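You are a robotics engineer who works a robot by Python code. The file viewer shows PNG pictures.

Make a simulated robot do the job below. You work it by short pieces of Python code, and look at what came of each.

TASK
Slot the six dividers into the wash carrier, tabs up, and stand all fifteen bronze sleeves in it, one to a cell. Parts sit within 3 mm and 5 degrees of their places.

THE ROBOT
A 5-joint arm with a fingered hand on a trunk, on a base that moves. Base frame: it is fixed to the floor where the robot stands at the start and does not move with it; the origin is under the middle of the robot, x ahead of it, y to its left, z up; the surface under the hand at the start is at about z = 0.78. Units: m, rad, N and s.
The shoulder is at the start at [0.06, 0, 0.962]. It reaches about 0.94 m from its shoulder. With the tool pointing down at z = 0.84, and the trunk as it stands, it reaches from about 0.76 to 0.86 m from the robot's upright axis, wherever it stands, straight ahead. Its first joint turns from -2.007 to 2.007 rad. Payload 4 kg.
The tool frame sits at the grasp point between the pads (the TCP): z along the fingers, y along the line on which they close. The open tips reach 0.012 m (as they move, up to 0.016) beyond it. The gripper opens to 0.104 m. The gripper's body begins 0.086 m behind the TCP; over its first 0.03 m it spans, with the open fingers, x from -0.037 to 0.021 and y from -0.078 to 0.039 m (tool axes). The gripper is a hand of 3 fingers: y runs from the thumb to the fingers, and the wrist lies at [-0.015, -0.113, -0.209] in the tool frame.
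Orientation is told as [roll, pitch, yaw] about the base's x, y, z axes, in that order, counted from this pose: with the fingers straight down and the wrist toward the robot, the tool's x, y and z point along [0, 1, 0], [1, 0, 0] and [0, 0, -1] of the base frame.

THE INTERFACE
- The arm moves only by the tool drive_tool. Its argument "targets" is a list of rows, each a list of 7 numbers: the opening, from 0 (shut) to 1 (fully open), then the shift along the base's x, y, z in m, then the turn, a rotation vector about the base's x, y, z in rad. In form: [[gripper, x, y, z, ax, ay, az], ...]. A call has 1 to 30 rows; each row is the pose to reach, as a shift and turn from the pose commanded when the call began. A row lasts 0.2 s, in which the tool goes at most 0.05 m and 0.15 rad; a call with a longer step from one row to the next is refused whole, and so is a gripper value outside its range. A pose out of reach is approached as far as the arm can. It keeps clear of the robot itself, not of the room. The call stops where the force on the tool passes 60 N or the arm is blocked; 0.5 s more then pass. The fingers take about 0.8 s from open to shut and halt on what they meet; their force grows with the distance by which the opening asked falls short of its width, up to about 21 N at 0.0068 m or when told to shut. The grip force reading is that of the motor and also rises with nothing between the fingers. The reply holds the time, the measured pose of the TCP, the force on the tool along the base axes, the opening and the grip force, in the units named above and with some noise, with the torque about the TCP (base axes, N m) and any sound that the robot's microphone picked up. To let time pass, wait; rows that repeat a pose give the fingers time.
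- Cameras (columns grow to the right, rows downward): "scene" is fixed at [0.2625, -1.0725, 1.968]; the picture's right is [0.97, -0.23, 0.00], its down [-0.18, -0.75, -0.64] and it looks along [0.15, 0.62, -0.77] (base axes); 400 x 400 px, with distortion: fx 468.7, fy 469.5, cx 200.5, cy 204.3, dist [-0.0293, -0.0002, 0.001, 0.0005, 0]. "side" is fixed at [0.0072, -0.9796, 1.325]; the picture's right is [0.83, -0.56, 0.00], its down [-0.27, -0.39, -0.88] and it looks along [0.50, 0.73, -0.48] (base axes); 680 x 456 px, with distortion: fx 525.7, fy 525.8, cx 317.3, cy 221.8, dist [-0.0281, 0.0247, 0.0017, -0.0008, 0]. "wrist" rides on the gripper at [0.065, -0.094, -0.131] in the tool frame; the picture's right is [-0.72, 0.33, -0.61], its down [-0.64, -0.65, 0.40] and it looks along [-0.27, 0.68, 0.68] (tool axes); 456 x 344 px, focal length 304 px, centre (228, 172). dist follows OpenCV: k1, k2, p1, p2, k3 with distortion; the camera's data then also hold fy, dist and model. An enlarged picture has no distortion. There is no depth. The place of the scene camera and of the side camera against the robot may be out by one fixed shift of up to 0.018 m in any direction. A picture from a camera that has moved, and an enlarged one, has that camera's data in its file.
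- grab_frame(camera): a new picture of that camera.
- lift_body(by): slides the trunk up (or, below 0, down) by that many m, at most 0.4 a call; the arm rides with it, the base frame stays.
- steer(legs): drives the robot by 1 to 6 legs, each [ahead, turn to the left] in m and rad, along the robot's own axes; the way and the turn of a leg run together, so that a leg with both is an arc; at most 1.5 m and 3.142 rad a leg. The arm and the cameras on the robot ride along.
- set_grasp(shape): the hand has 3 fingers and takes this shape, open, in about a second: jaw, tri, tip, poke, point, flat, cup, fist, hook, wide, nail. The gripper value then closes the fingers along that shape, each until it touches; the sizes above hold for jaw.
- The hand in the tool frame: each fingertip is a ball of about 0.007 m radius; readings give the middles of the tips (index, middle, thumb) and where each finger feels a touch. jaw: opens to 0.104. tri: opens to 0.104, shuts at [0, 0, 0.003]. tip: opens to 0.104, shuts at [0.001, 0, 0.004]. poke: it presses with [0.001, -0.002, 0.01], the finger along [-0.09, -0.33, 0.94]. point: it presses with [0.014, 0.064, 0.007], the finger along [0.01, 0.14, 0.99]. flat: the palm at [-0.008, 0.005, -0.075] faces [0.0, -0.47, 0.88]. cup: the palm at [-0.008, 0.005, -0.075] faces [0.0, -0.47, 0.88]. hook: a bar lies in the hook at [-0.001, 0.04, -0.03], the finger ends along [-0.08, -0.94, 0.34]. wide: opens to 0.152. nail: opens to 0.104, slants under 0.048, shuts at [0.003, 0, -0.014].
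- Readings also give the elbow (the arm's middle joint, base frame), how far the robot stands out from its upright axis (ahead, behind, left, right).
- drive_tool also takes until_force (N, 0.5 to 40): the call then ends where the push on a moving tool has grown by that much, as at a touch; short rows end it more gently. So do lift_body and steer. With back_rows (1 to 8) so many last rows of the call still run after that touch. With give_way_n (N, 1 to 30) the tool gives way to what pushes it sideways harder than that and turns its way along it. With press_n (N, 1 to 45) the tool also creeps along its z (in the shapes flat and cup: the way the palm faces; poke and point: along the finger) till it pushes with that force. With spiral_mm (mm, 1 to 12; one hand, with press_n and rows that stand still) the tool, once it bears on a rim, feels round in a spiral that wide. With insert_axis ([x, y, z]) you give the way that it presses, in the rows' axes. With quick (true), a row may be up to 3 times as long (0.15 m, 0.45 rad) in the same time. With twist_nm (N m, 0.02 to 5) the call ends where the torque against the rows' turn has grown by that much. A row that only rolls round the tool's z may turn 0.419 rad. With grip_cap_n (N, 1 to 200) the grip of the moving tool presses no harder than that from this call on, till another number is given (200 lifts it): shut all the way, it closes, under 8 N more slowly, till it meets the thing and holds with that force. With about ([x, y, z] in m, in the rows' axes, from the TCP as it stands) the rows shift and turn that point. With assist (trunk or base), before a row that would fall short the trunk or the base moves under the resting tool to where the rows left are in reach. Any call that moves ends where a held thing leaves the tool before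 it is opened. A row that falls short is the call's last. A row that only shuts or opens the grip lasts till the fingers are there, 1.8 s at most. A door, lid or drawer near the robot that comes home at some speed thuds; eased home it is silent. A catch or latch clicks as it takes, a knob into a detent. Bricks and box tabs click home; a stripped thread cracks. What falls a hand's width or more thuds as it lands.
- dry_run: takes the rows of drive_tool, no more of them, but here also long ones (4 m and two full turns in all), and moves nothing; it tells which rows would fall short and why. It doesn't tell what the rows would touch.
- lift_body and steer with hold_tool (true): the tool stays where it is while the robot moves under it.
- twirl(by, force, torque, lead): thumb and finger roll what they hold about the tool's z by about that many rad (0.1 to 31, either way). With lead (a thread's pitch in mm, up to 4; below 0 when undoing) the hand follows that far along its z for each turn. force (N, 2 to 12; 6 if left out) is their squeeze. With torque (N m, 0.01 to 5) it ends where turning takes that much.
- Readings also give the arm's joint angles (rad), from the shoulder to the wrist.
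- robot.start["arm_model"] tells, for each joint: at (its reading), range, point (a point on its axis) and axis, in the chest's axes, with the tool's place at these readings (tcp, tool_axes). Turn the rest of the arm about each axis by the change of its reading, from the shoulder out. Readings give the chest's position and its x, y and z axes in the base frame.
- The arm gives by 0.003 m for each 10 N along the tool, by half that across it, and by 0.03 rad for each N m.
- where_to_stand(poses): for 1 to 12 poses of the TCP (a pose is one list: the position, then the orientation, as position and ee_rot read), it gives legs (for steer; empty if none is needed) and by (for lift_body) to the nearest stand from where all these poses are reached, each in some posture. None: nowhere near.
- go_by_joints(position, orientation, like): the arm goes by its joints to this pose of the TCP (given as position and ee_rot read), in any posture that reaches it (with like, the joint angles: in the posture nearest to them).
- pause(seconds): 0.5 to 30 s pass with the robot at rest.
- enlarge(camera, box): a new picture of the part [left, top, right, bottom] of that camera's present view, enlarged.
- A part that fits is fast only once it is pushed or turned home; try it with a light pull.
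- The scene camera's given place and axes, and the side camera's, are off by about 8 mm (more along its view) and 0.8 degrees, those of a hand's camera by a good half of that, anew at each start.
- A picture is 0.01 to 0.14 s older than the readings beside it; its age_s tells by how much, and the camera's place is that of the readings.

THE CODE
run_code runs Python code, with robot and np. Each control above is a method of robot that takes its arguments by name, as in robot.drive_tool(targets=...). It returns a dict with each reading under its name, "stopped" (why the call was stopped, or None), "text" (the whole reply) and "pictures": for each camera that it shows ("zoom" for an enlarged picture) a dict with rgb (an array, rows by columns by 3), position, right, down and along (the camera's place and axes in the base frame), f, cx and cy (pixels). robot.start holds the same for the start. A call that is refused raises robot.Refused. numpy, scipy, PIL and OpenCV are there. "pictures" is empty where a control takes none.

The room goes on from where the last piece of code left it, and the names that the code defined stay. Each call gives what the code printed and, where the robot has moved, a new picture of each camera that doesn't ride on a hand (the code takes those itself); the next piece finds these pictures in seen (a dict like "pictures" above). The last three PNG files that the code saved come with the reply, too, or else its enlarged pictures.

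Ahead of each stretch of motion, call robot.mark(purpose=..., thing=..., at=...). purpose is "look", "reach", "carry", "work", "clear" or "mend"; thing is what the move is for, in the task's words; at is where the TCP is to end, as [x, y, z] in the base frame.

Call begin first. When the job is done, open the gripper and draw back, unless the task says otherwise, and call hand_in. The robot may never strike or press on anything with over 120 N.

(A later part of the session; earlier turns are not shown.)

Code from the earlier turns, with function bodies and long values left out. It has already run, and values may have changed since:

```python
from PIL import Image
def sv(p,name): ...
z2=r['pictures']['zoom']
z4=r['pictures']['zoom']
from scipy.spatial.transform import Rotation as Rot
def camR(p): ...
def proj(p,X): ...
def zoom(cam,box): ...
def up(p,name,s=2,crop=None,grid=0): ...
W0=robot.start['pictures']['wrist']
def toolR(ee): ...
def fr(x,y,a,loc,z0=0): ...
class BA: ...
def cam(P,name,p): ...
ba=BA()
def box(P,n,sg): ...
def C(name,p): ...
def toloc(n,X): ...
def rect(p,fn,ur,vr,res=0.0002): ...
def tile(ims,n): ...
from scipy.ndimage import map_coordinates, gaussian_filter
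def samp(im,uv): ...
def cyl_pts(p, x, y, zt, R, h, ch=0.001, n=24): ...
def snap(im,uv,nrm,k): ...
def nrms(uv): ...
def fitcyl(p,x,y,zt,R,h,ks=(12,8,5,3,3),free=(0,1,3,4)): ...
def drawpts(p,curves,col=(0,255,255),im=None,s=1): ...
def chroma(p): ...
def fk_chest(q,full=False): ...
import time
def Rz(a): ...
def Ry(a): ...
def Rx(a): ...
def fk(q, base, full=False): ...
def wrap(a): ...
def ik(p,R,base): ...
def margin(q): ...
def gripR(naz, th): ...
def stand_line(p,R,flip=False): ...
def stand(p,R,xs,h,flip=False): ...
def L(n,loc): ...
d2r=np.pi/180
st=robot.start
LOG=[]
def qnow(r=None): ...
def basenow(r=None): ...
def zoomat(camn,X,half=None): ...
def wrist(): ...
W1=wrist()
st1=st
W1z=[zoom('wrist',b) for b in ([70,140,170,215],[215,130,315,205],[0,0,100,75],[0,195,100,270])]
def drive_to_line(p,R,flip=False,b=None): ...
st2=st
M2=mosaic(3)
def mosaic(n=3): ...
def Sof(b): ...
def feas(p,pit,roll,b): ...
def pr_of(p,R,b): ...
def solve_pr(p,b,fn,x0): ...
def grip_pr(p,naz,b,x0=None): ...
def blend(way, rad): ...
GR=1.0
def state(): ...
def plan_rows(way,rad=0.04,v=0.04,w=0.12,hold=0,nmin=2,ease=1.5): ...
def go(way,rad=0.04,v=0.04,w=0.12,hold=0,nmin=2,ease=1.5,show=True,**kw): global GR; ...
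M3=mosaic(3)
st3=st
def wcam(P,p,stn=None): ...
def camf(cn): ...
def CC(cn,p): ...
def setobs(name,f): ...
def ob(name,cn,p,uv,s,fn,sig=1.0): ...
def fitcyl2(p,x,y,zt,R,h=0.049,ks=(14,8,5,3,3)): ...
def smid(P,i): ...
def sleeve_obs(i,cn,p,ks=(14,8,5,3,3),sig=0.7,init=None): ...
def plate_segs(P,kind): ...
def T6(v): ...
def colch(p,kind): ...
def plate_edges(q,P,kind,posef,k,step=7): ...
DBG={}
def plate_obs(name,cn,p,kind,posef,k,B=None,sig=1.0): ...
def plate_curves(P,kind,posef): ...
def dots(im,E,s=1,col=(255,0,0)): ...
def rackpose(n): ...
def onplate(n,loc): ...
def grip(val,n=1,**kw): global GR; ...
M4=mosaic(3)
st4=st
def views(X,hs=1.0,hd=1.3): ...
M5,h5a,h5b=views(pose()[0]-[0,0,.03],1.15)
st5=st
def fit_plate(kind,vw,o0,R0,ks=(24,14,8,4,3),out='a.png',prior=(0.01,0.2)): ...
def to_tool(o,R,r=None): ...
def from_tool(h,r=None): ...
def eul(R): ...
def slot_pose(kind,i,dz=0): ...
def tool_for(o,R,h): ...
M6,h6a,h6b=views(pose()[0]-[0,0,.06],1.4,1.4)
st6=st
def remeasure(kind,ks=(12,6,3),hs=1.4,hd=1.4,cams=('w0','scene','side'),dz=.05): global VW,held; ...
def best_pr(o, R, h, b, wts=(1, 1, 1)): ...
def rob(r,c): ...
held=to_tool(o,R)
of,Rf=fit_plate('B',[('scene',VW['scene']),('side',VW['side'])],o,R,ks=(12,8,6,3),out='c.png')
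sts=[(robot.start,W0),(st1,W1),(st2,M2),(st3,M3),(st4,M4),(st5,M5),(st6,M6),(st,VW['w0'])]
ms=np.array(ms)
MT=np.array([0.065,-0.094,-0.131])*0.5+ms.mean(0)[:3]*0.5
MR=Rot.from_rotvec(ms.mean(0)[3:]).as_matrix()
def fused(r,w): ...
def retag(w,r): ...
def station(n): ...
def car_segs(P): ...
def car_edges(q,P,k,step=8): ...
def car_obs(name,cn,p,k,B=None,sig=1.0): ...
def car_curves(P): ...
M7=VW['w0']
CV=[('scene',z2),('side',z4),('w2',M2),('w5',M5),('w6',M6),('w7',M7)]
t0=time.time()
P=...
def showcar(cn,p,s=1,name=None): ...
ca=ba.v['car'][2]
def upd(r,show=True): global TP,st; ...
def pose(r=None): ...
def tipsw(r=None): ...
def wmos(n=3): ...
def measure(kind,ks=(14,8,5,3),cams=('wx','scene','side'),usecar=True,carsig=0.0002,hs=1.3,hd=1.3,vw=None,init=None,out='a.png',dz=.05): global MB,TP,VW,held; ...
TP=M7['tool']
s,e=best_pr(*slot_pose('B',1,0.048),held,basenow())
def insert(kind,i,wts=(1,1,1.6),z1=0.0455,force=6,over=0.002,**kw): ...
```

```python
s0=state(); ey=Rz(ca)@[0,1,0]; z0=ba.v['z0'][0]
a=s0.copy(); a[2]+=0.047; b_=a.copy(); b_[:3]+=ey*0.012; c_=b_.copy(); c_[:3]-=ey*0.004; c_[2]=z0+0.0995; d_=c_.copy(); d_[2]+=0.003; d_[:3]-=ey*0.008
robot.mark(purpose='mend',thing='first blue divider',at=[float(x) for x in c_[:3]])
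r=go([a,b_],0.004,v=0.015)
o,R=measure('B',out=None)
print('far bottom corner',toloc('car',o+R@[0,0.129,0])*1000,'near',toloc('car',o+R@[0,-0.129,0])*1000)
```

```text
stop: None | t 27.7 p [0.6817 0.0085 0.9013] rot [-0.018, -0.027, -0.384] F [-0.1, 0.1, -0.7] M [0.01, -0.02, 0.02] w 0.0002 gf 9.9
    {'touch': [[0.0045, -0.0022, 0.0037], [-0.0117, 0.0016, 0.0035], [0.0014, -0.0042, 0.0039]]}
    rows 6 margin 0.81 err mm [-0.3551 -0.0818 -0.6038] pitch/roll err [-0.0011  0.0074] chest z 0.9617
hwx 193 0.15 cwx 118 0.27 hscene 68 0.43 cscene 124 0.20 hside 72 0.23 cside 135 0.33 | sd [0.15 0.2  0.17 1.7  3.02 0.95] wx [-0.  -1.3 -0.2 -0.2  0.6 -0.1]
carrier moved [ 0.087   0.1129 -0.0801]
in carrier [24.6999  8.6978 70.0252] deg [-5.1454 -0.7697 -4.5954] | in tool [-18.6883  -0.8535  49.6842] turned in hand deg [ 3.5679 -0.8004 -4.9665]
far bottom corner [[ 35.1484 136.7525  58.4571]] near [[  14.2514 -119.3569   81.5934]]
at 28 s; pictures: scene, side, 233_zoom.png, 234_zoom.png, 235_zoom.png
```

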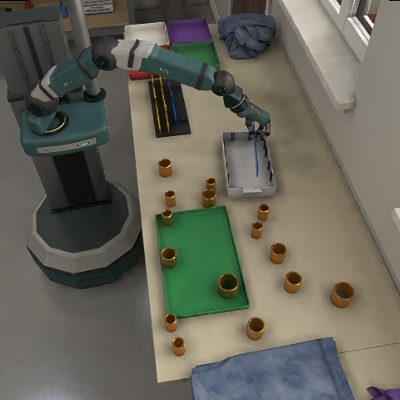

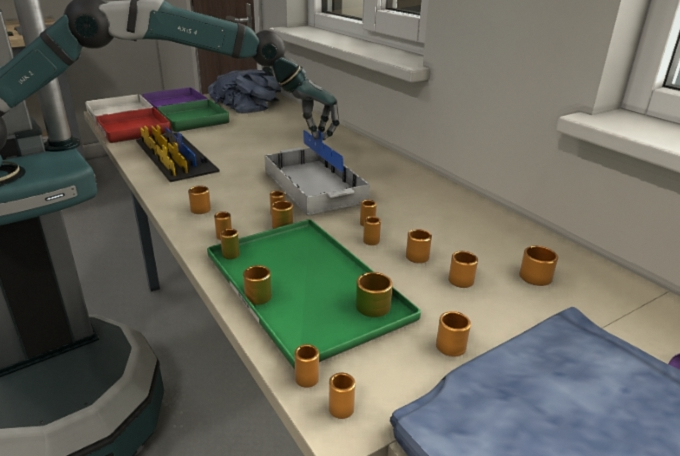

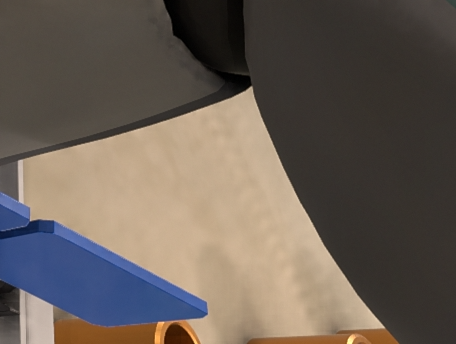

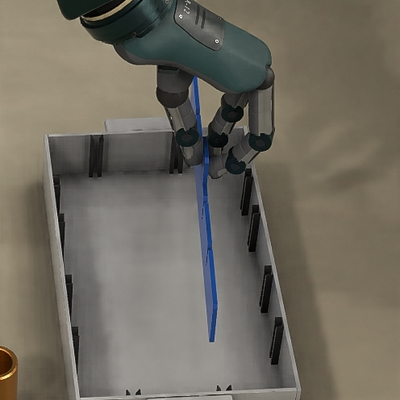

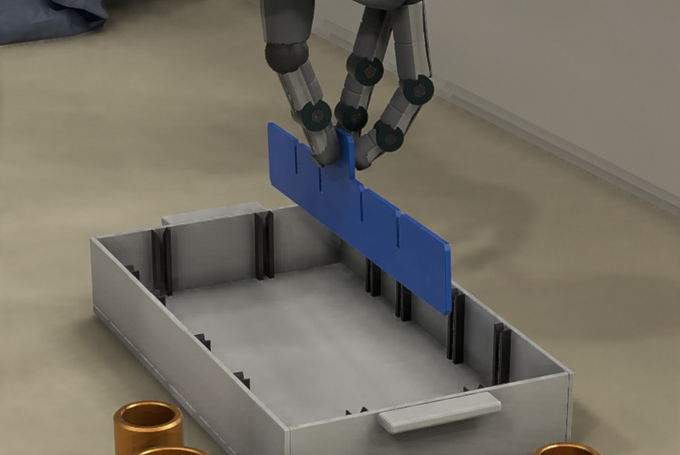

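```python
def tilt_pose(kind,i,dz,tilt,yaw=0,du=0,dn=0):
    o,R=slot_pose(kind,i,dz); return o+R@[dn,du,0],R@Rz(yaw*d2r)@Rx(tilt*d2r)
pt,Rt=tool_for(*tilt_pose('B',1,0.05,-2,-1.5),held); d=drive_to_line(pt,Rt); print(d)
robot.mark(purpose='mend',thing='first blue divider',at=[float(x) for x in pt])
r=upd(robot.steer(legs=[[float(d),0]]))
o,R=measure('B',ks=(24,14,8,5,3))
s,e=best_pr(*tilt_pose('B',1,0.05,-2),held,basenow()); print(s,e)
```

```text
0.10937774513410971
stop: None | t 29.2 p [ 0.6818 -0.1007  0.8992] rot [-0.019, -0.026, -0.382] F [-0.4, 1.0, -0.1] M [-0.01, 0.0, 0.0] w 0.0002 gf 10.3
    {'touch': [[0.0045, -0.0011, 0.0038], [-0.012, 0.001, 0.0032], [0.0004, -0.0041, 0.0041]]}
hwx 189 0.18 cwx 44 0.66 hscene 67 0.49 cscene 71 0.27 hside 81 0.27 cside 124 0.26 | sd [0.17 0.21 0.16 1.78 3.22 1.04] wx [ 2.  -1.   0.5 -0.2 -0.4 -0.8]
carrier moved [0.0146 0.0335 0.4529]
in carrier [ 44.3075 -98.7074  69.3991] deg [-5.3885 -0.875  -4.7195] | in tool [-18.8464  -1.0523  49.0623] turned in hand deg [-0.2209 -0.064  -0.1808]
[ 0.6803 -0.0032  0.8851  2.4917  0.0351] [-0.8664  0.1255 -0.5897]
at 29 s; pictures: scene, side, a.png
```

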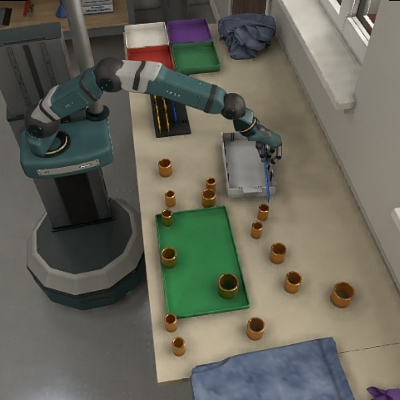

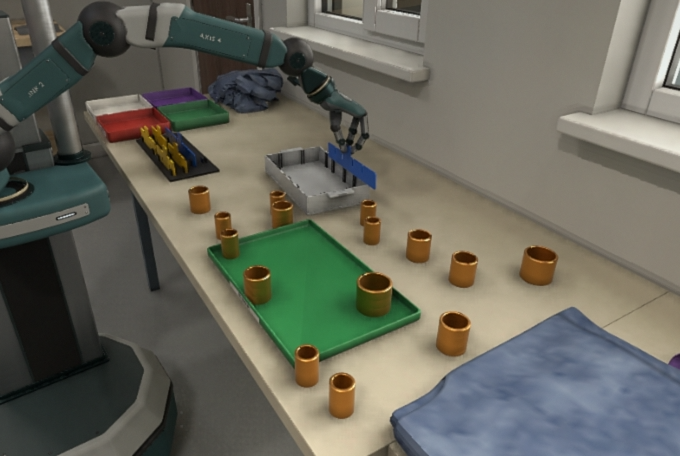

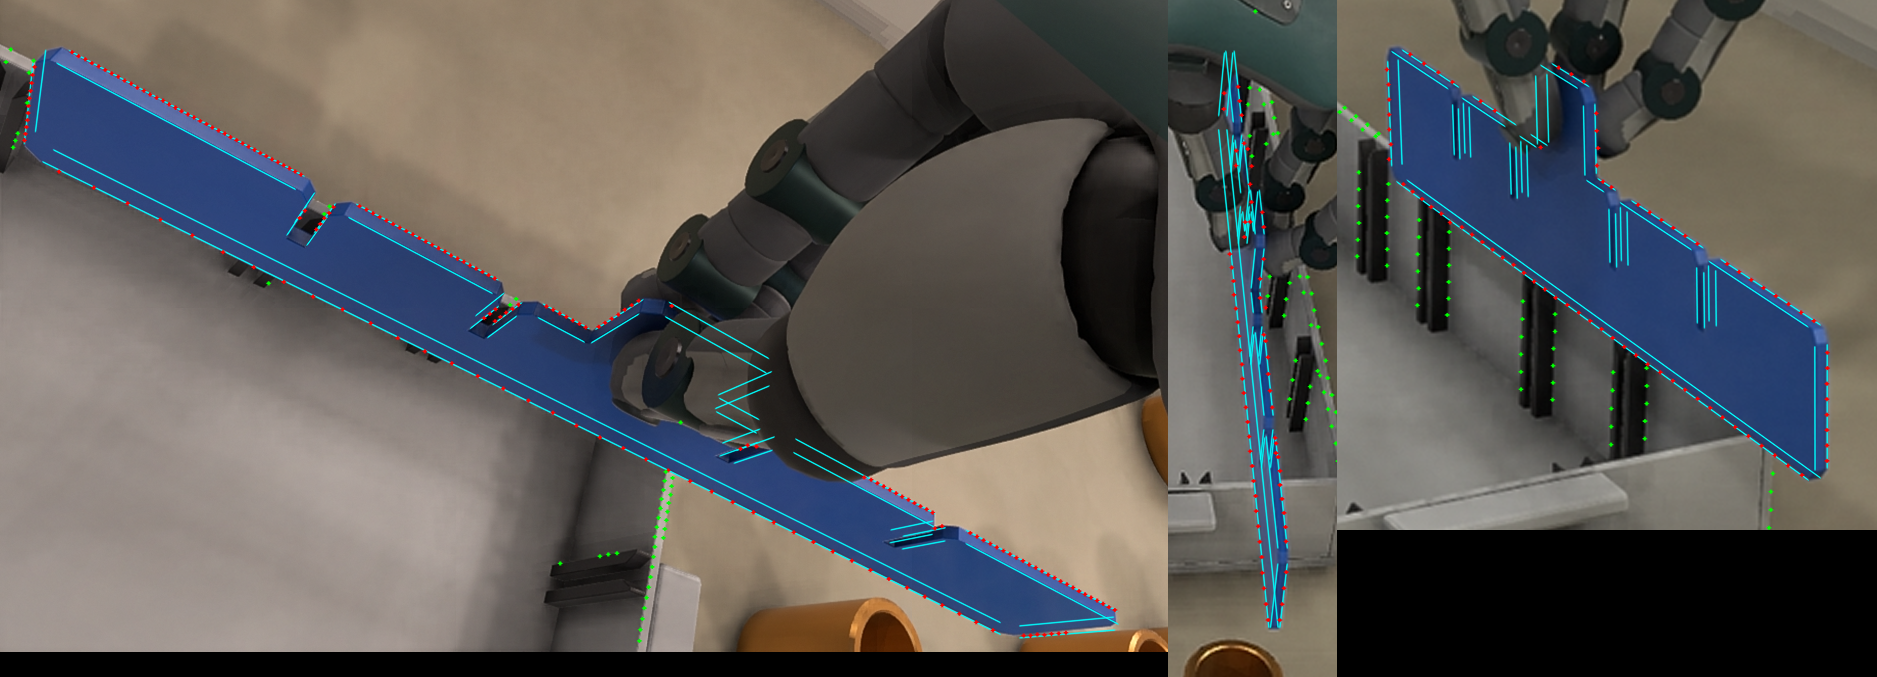

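```python
def pose_pt(pt_plate,X,pit,roll,b=None):
    b=basenow() if b is None else b; l=held[0]+held[1]@np.array(pt_plate); p=np.array(X)-pose()[1]@l
    for _ in range(6): p=np.array(X)-feas(p,pit,roll,b)@l
    return np.r_[p,pit,roll]
def ends(kind,o,R):
    h=ba.v['dim'+kind][0]/2
    for nm,l in(('+end bottom',[0,h,0]),('-end bottom',[0,-h,0]),('+end top',[0,h,.036]),('-end top',[0,-h,.036])): print('  ',nm,toloc('car',o+R@l)[0]*1000,end='')
    print()
s,e=best_pr(*tilt_pose('B',1,0.05,-2),held,basenow(),(1.8,1,1)); print(e)
s=pose_pt([0,0.1315,0],L('car',[.0255,.130,.0457+.004]),*s[3:])
r=go([[*(s[:3]+[0,-0.015,0.008]),*s[3:],0],[*s,0]],0.015,v=0.03,w=0.06,ease=2)
o,R=measure('B'); ends('B',o,R)
```

```text
[-0.502   0.2262 -1.1046]
stop: None | t 30.8 p [ 0.6764 -0.0042  0.8869] rot [0.028, -0.002, -0.325] F [-0.1, 0.5, -1.0] M [-0.01, -0.03, -0.01] w 0.0002 gf 10.0
    {'touch': [[0.0058, -0.0006, 0.0043], [-0.0104, 0.0007, 0.0032], [0.0006, -0.0045, 0.0033]]}
    rows 6 margin 0.69 err mm [-1.1156  0.1886  0.225 ] pitch/roll err [-0.0007  0.0028] chest z 0.9615
hwx 190 0.16 cwx 127 0.22 hscene 53 0.34 cscene 110 0.21 hside 81 0.23 cside 107 0.38 | sd [0.16 0.19 0.17 1.79 2.97 1.04] wx [ 0.5 -0.5  0.4  0.3 -0.1 -0.8]
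carrier moved [-0.0334  0.0164 -0.1478]
in carrier [22.4895 -1.6709 55.3497] deg [-2.1448  0.5762 -0.7052] | in tool [-18.7481  -0.6538  49.6998] turned in hand deg [0.2918 0.4077 0.764 ]
   +end bottom [ 24.0573 129.7276  50.4286]   -end bottom [  20.9218 -133.0695   60.2707]   +end top [ 24.4356 131.0703  86.4016]   -end top [  21.3001 -131.7267   96.2437]
at 31 s; pictures: scene, side, a.png
```

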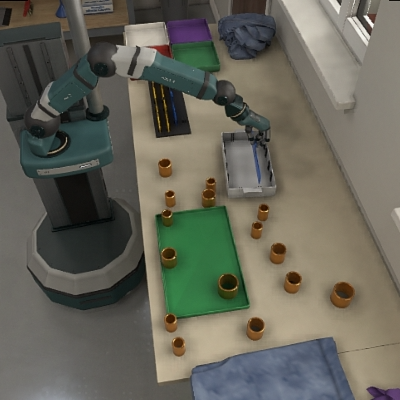

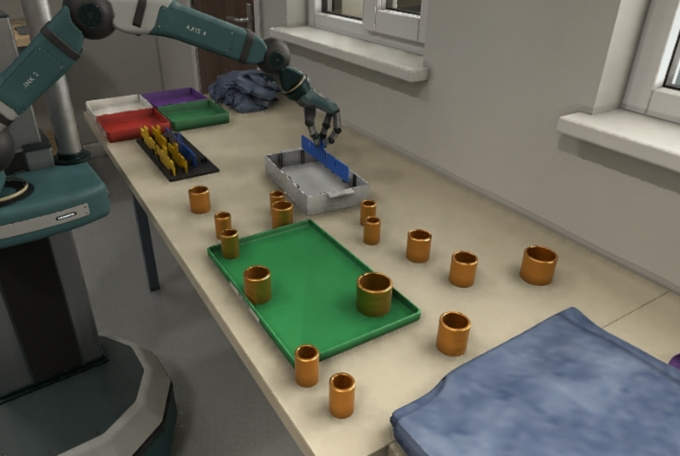

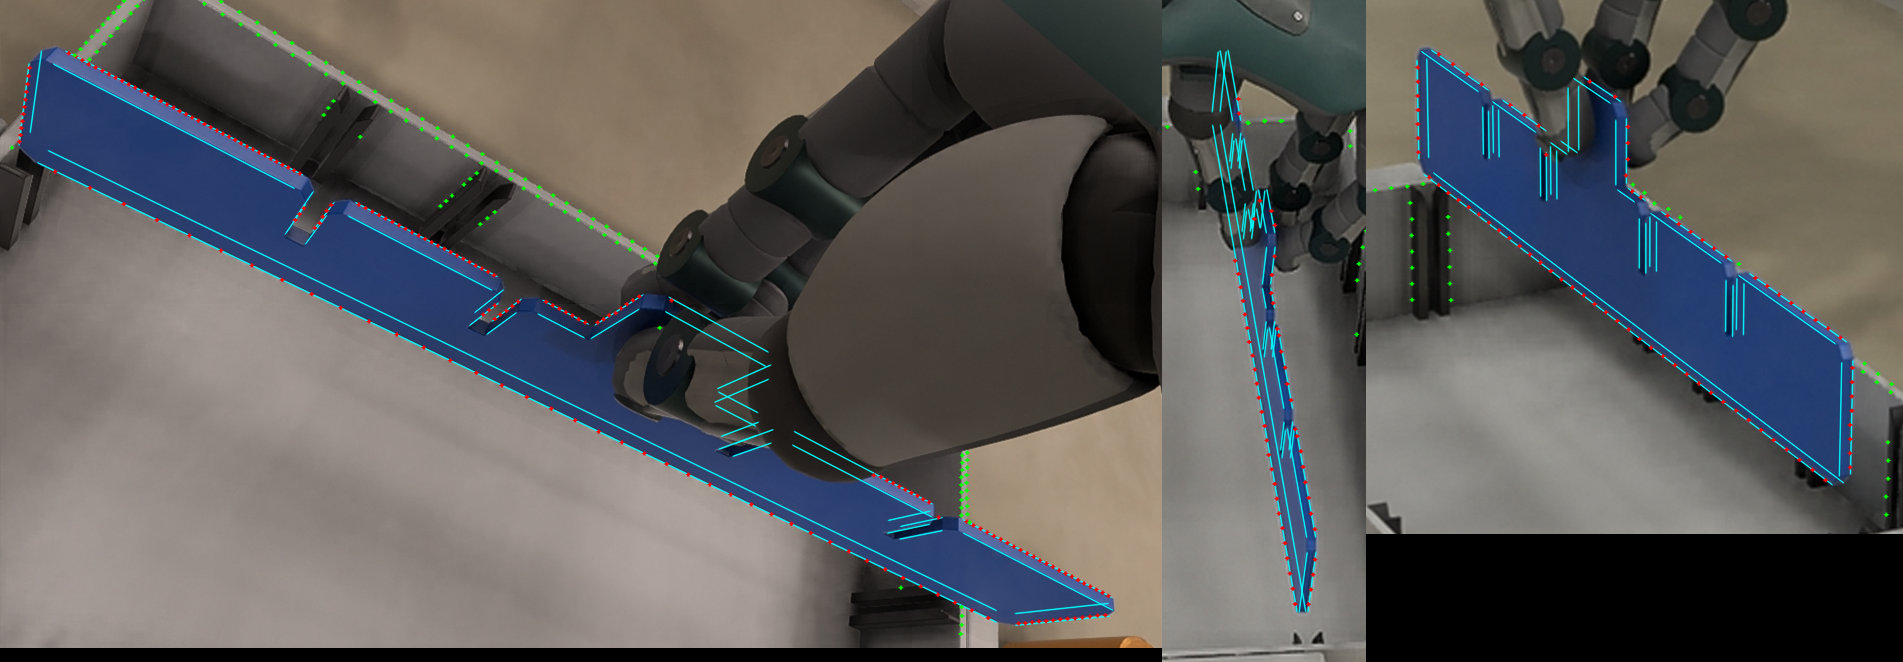

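```python
def rel(steps,frame='car',g=None,**kw):
    # cumulative shifts in mm in the carrier's axes
    global GR
    A=Rz(ba.v['car'][2]) if frame=='car' else np.eye(3); g=GR if g is None else g; GR=g
    return upd(robot.drive_tool(targets=[[g,*map(float,A@np.array(s)/1000),0,0,0] for s in steps],**kw))
r=rel([[2,.3,-3],[2,.3,-7],[2.2,.6,-10.5],[3,2.2,-12]],until_force=5)
o,R=measure('B',carsig=0.0005); ends('B',o,R)
def wz(X,w=60):
    u=proj(wcam({**ba.v,**MB.v},VW['wx'],'wx'),X)[0]/3; h=w*344/456; x0=np.clip(u[0]-w/2,0,456-w); y0=np.clip(u[1]-h/2,0,344-h); return zoom('wrist',[x0,y0,x0+w,y0+h])['rgb']
Image.fromarray(np.hstack([wz(o+R@[0,.13,0],76),wz(o+R@[0,-.13,0],76)]).astype(np.uint8)).resize((1824,688),3).save('b.png')
```

```text
stop: None | t 32.0 p [ 0.6789 -0.0021  0.8743] rot [0.031, -0.002, -0.326] F [-0.3, -0.5, 0.1] M [0.0, 0.0, 0.0] w 0.0002 gf 10.8
    {'touch': [[0.0051, -0.0007, 0.0043], [-0.0118, 0.0008, 0.0025], [0.0008, -0.0043, 0.0041]]}
hwx 191 0.17 cwx 134 0.24 hscene 51 0.39 cscene 104 0.22 hside 81 0.24 cside 131 0.31 | sd [0.17 0.23 0.18 1.82 3.05 1.08] wx [ 0.9 -0.6  0.4 -0.2  0.  -0. ]
carrier moved [ 0.0632  0.0053 -0.1352]
in carrier [24.8599  0.1666 43.2721] deg [-2.6585  0.789  -0.5244] | in tool [-19.4215  -0.6782  49.2899] turned in hand deg [-0.6663  0.1726  0.1309]
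   +end bottom [ 25.9781 131.5203  37.1733]   -end bottom [  23.7416 -131.1872   49.3709]   +end top [ 26.4886 133.1855  73.1312]   -end top [  24.2521 -129.522    85.3287]
at 32 s; pictures: scene, side, a.png, b.png
```

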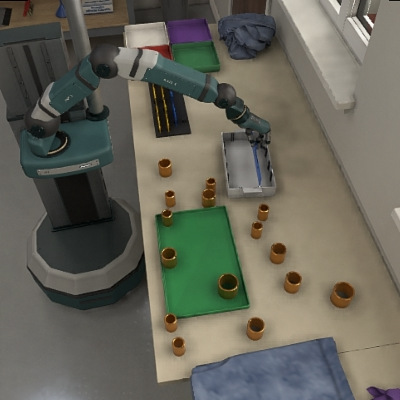

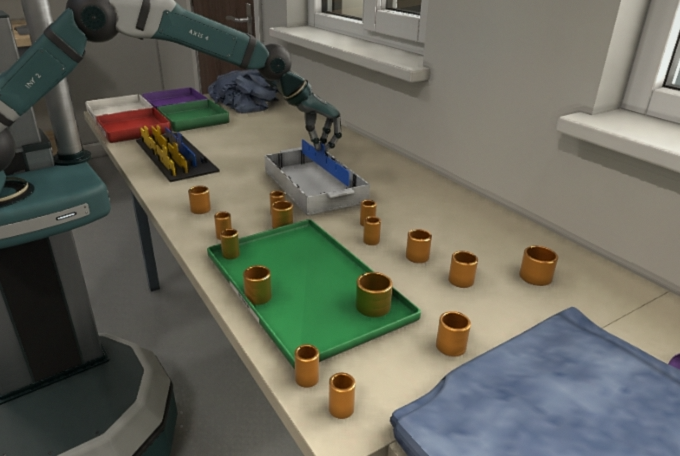

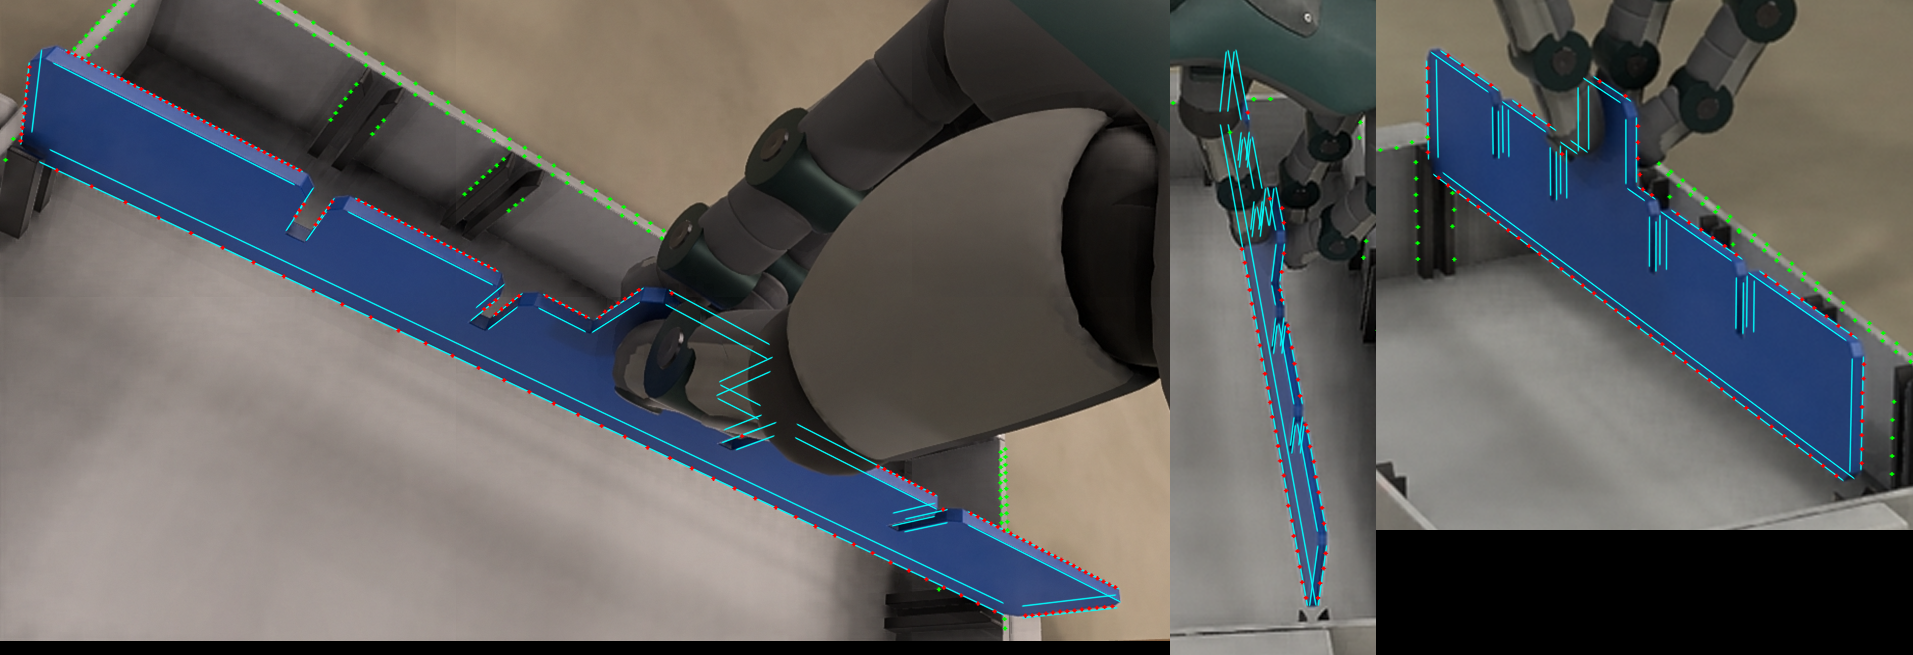

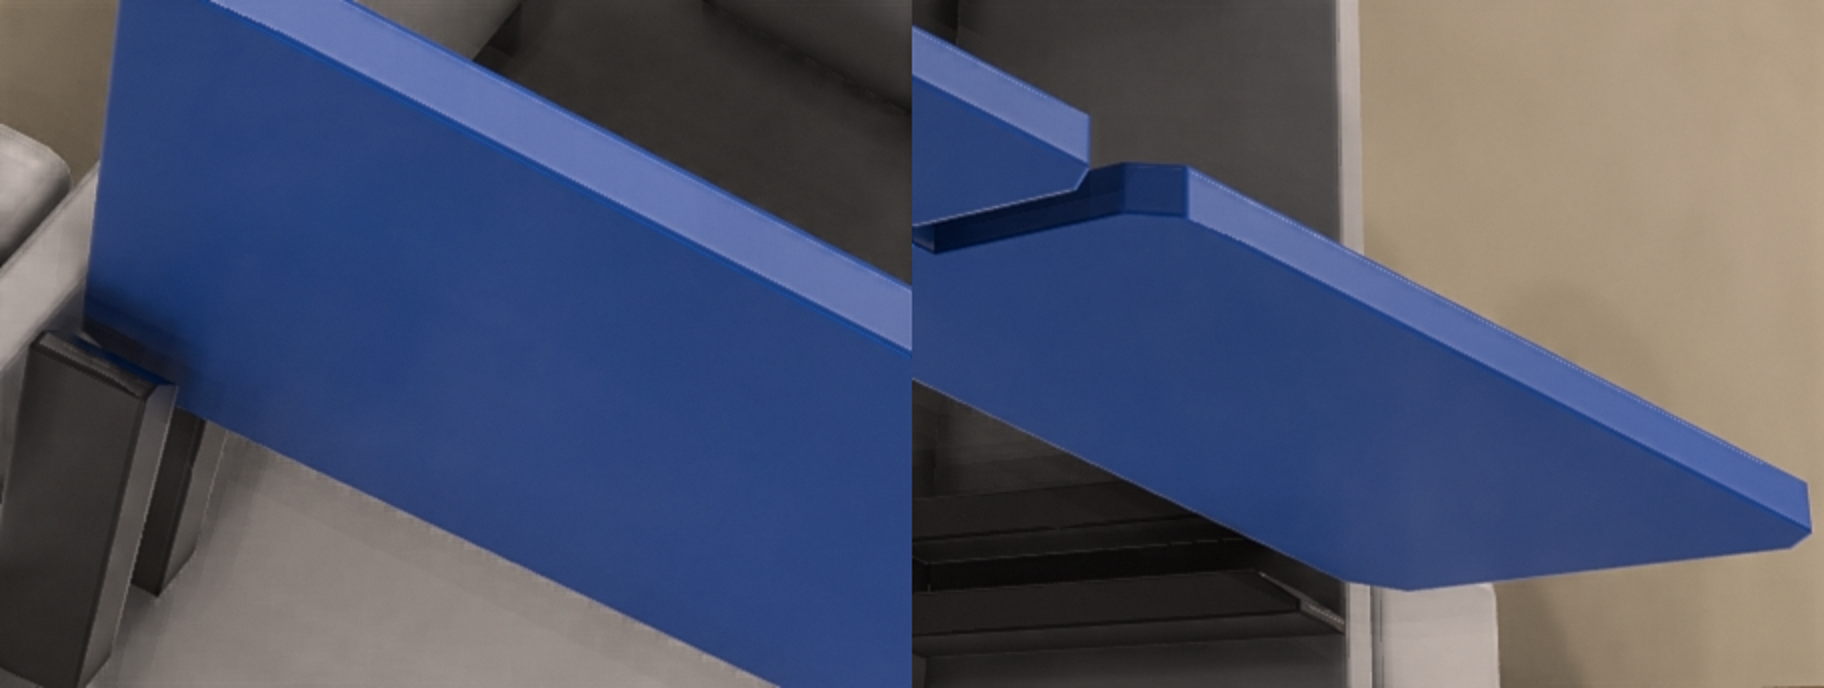

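```python
r=rel([[.8,0,-3],[.8,0,-7],[.8,-.2,-11],[.7,-.5,-16],[.6,-.8,-21],[.6,-1.1,-26],[.6,-1.5,-31],[.6,-1.9,-35],[.6,-2.2,-38],[.6,-2.3,-40]],until_force=6)
o,R=measure('B',carsig=0.0005,dz=.03); ends('B',o,R)
up(VW['side'],'b.png',2)
```

```text
stop: None | t 34.3 p [ 0.679  -0.0048  0.8377] rot [0.031, -0.002, -0.327] F [-4.0, -1.2, 3.8] M [0.03, 0.05, 0.0] w 0.0002 gf 10.1
    {'touch': [[0.0055, -0.0024, 0.0036], [-0.012, 0.0014, 0.0027], [-0.0013, -0.0041, 0.0043]]}
hwx 165 0.14 cwx 173 0.22 hscene 50 0.48 cscene 89 0.23 hside 65 0.36 cside 157 0.37 | sd [0.17 0.26 0.21 3.17 2.83 1.96] wx [ 0.9  0.3  0.1  0.1 -0.  -0.3]
carrier moved [-0.1443 -0.2914 -0.5473]
in carrier [25.0362  0.1852  5.9339] deg [-0.4853  0.9534 -0.3142] | in tool [-18.0865  -1.1202  49.7367] turned in hand deg [2.2334 0.1786 0.3005]
   +end bottom [ 25.7387 131.6786   4.8203]   -end bottom [  24.3337 -131.3082    7.0476]   +end top [ 26.3393 131.9803  40.814 ]   -end top [  24.9344 -131.0066   43.0413]
at 34 s; pictures: scene, side, a.png, b.png
```

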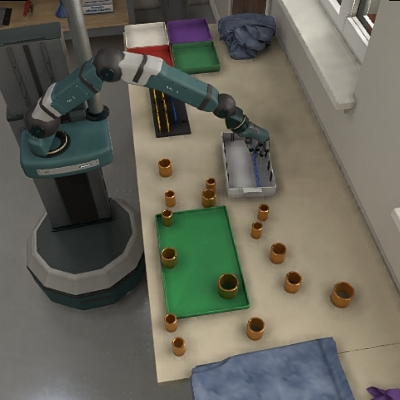

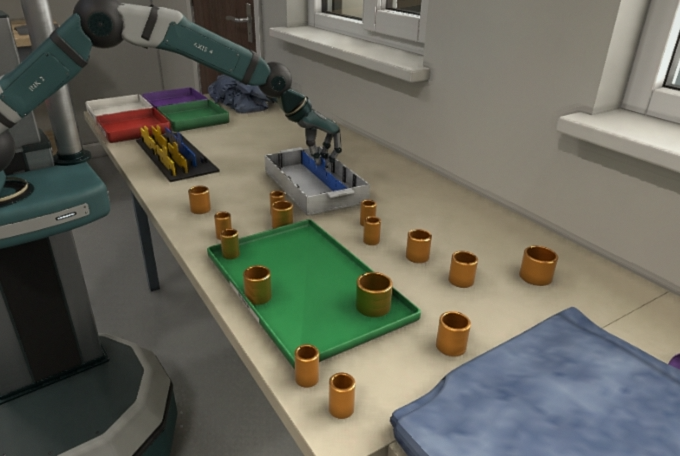

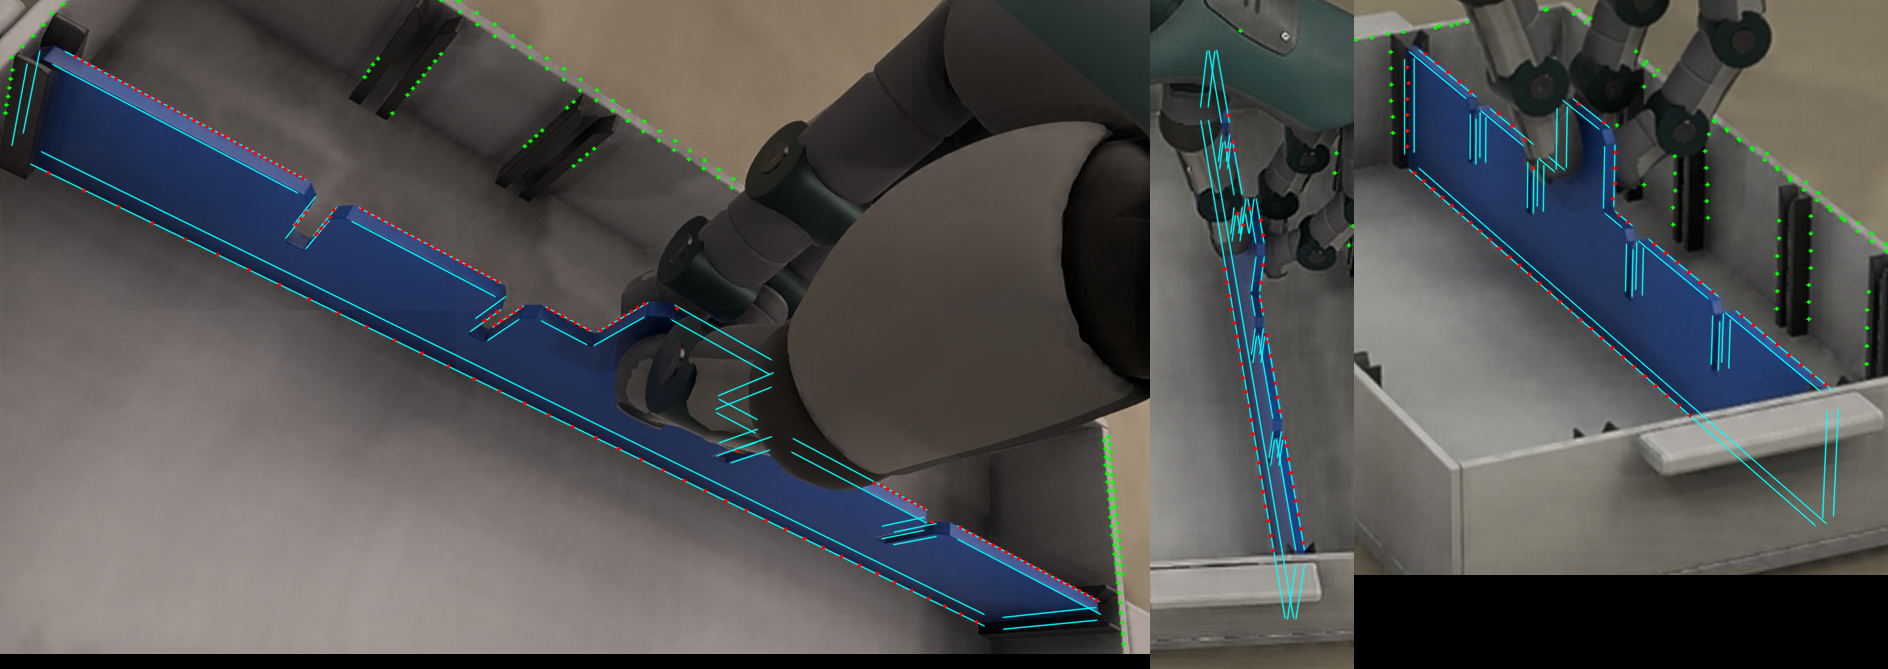

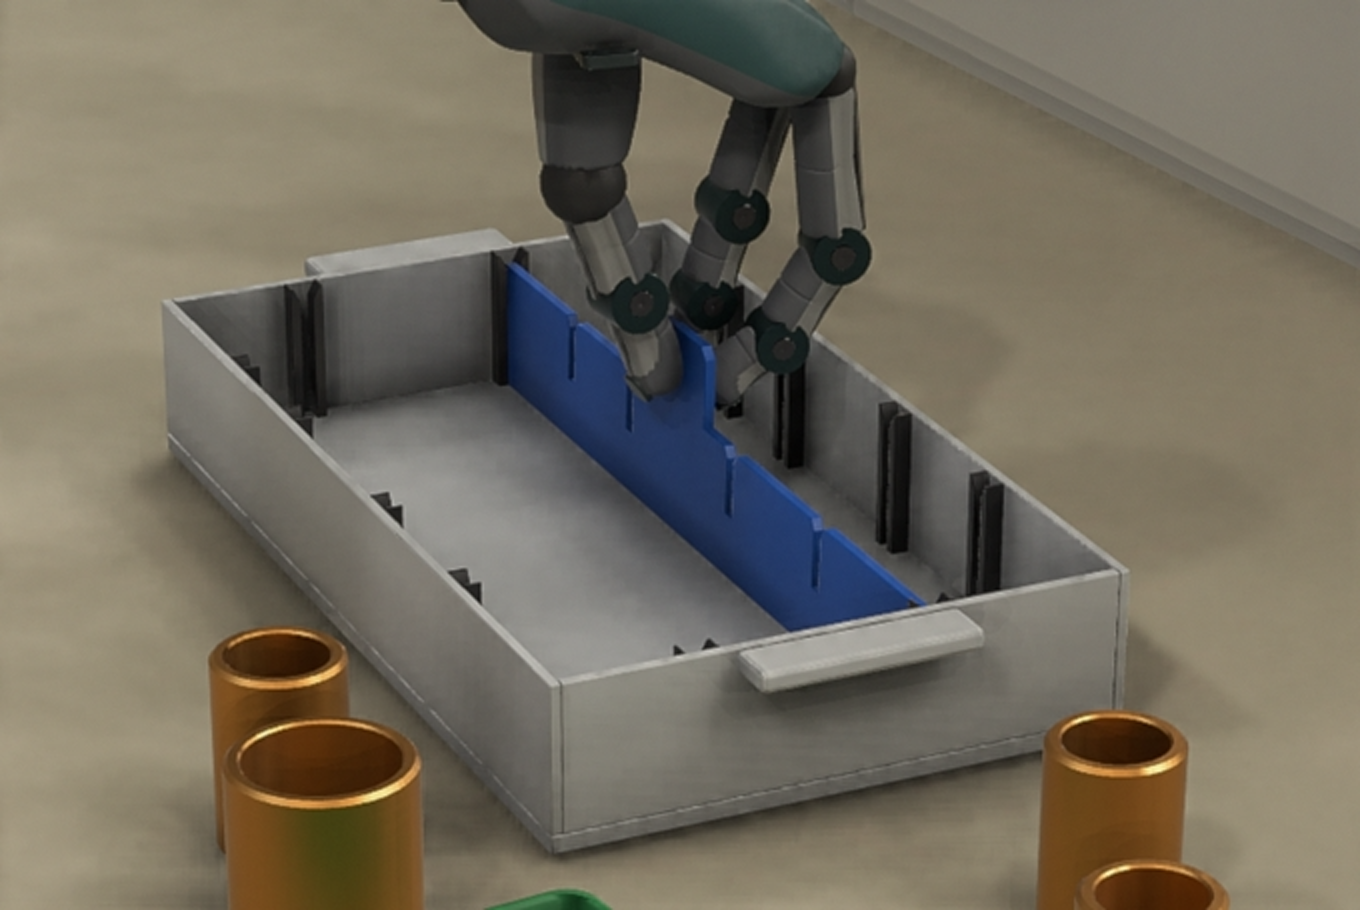

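```python
FLOOR=0.005
def onplate(n,loc):
    o,R=rackpose(n)(ba.v); return o+R@np.array(loc)
def grasp_pose(n,th,tc,hz,flip):
    # tips' middle on the tab's middle (tc along the plate, hz above its bottom edge)
    naz=ba.v['rack'][2]+(np.pi if flip else 0); R=gripR(naz,th*d2r)
    return onplate(n,[0,tc,hz])-R@[-0.0025,0,0.0036],R
gB1,RB1=grasp_pose('B1',10,0.0115,0.047,True); d=drive_to_line(gB1,RB1,True); b=basenow(); b2=b.copy(); b2[:2]+=d*np.array([np.cos(b[2]),np.sin(b[2])])
pre=gB1+[0,0,0.06]; q,out,ok=ik(pre,RB1,b2); print(d,q,out,margin(q)); here=pre-np.r_[b2[:2]-b[:2],0]; prr=pr_of(pre,RB1,b2)
robot.mark(purpose='clear',thing='first blue divider',at=[float(x) for x in pose()[0]+[0,0,.07]])
r=grip(0.16)
s0=state(); up1=s0.copy(); up1[2]+=0.075
mid=np.r_[(up1[:3]+here)/2+[0,0,0.03],(up1[3:5]+prr)/2,0.16]
way=[up1,mid,[*here,*prr,0.16]]
rows,mg=plan_rows(way,[0.035,0.1],0.045,0.14); print(len(rows),mg); print(robot.dry_run(targets=rows)['text'])
```

```text
-0.1269149274311559 [-1.7199  0.6844  1.2727  1.8502 -2.8566] -1.462453539372812e-16 0.14539770110669892
stop: None | t 36.2 p [ 0.679  -0.0045  0.8374] rot [0.031, 0.0, -0.327] F [0.6, 0.0, 0.2] M [0.02, 0.03, 0.01] w 0.0164 gf 0.1
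    {'mean force': [-0.63, -0.72, 0.28]}
    tips [[0.0056, 0.0161, 0.0042], [-0.0102, 0.0143, 0.0038], [-0.0002, -0.0168, 0.003]]
29 0.14539770110669892
would fall short: row 26, 27, 28, 29 (row 26: the arm can't take that pose from this posture; short by 0.015 m and 6.126 rad; another posture of the arm reaches the last pose; with assist the robot looks for a place from which the rows are in reach)
fingertips at the last pose, as now bent (base frame): [[0.443, 0.226, 0.894], [0.445, 0.242, 0.891], [0.476, 0.23, 0.894]]
at 36 s; pictures: scene, side
```

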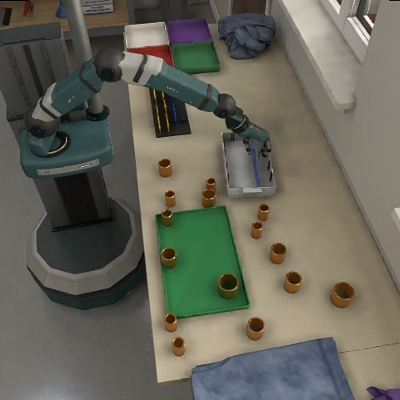

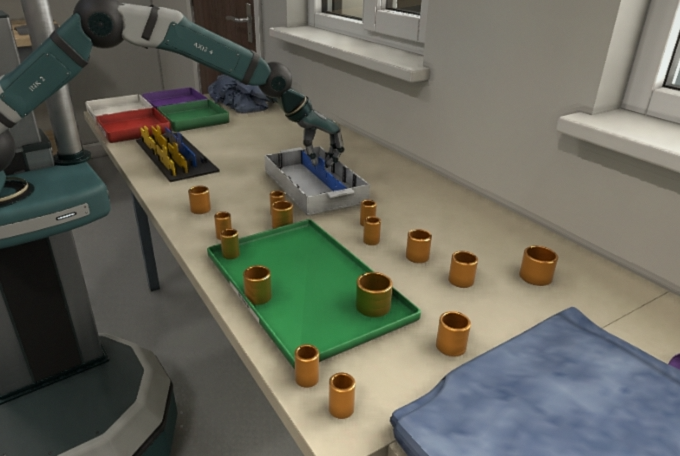

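```python
def plan_rows(way,rad=0.04,v=0.04,w=0.12,hold=0,nmin=2,ease=1.5):
    b=basenow(); s0=state(); P_=blend([s0]+[np.array(x,float) for x in way],rad)
    Rs=Rot.from_matrix([feas(s[:3],s[3],s[4],b) for s in P_])
    c=np.maximum(np.linalg.norm(np.diff(P_[:,:3],axis=0),axis=1)/v,(Rs[1:]*Rs[:-1].inv()).magnitude()/w)+1e-6
    cs=np.r_[0,np.cumsum(c)]; N=max(int(np.ceil(cs[-1]+ease)),nmin)
    k=np.arange(N)+.5; prof=np.minimum(1,np.minimum(k,N-k)/max(ease,.5)); u=np.cumsum(prof)/prof.sum()*cs[-1]
    S=np.stack([np.interp(u,cs,P_[:,j]) for j in range(6)],1); R0_=Rs[0].as_matrix(); rows=[]; mg=9; last=np.zeros(3)
    for s in S:
        R=feas(s[:3],s[3],s[4],b); q,_,ok=ik(s[:3],R,b); mg=min(mg,margin(q) if ok else -9)
        rv=Rot.from_matrix(R@R0_.T).as_rotvec(); alt=rv*(1-2*np.pi/max(np.linalg.norm(rv),1e-9))
        if np.linalg.norm(alt-last)<np.linalg.norm(rv-last): rv=alt
        last=rv; rows.append([float(np.clip(s[5],0,1)),*map(float,s[:3]-s0[:3]),*map(float,rv)])
    return rows+[rows[-1]]*hold,mg
rows,mg=plan_rows(way,[0.035,0.1],0.045,0.14); A=np.array(rows); print(len(rows),mg,np.linalg.norm(np.diff(A[:,4:],axis=0),axis=1).max()); t=robot.dry_run(targets=rows)['text']; print(t)
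if t.startswith('every'):
    robot.mark(purpose='reach',thing='second blue divider',at=[float(x) for x in pre])
    r=go(way,[0.035,0.1],0.045,0.14)
    r=upd(robot.steer(legs=[[float(drive_to_line(gB1,RB1,True)),0]])); print(basenow(),qnow())
    M8=wmos(); sv(M8,'a.png'); up(zoomat('side',pose()[0],2),'b.png',2); up(zoomat('scene',L('car',[0,0,0]),1.2),'c.png',2)
```

```text
29 0.14539770110669892 0.16830727034474652
every row is in reach
fingertips at the last pose, as now bent (base frame): [[0.443, 0.226, 0.894], [0.445, 0.242, 0.891], [0.476, 0.23, 0.894]]
stop: None | t 42.5 p [0.4597 0.2309 0.8961] rot [0.171, 0.001, 3.082] F [-0.2, 0.2, -0.4] M [0.01, -0.03, -0.02] w 0.0163 gf 0.2
    rows 29 margin 0.15 err mm [ 1.022  -0.4243 -2.8655] pitch/roll err [-0.0007 -0.0043] chest z 0.9619
stop: None | t 44.0 p [0.457  0.3586 0.8967] rot [0.173, 0.001, 3.082] F [0.3, -0.7, 0.0] M [-0.02, -0.01, -0.02] w 0.0163 gf 0.1
[-0.0052  0.3669 -1.5546  0.9627] [-1.719  0.686  1.276  1.845 -2.861]
at 44 s; pictures: scene, side, a.png, b.png, c.png
```

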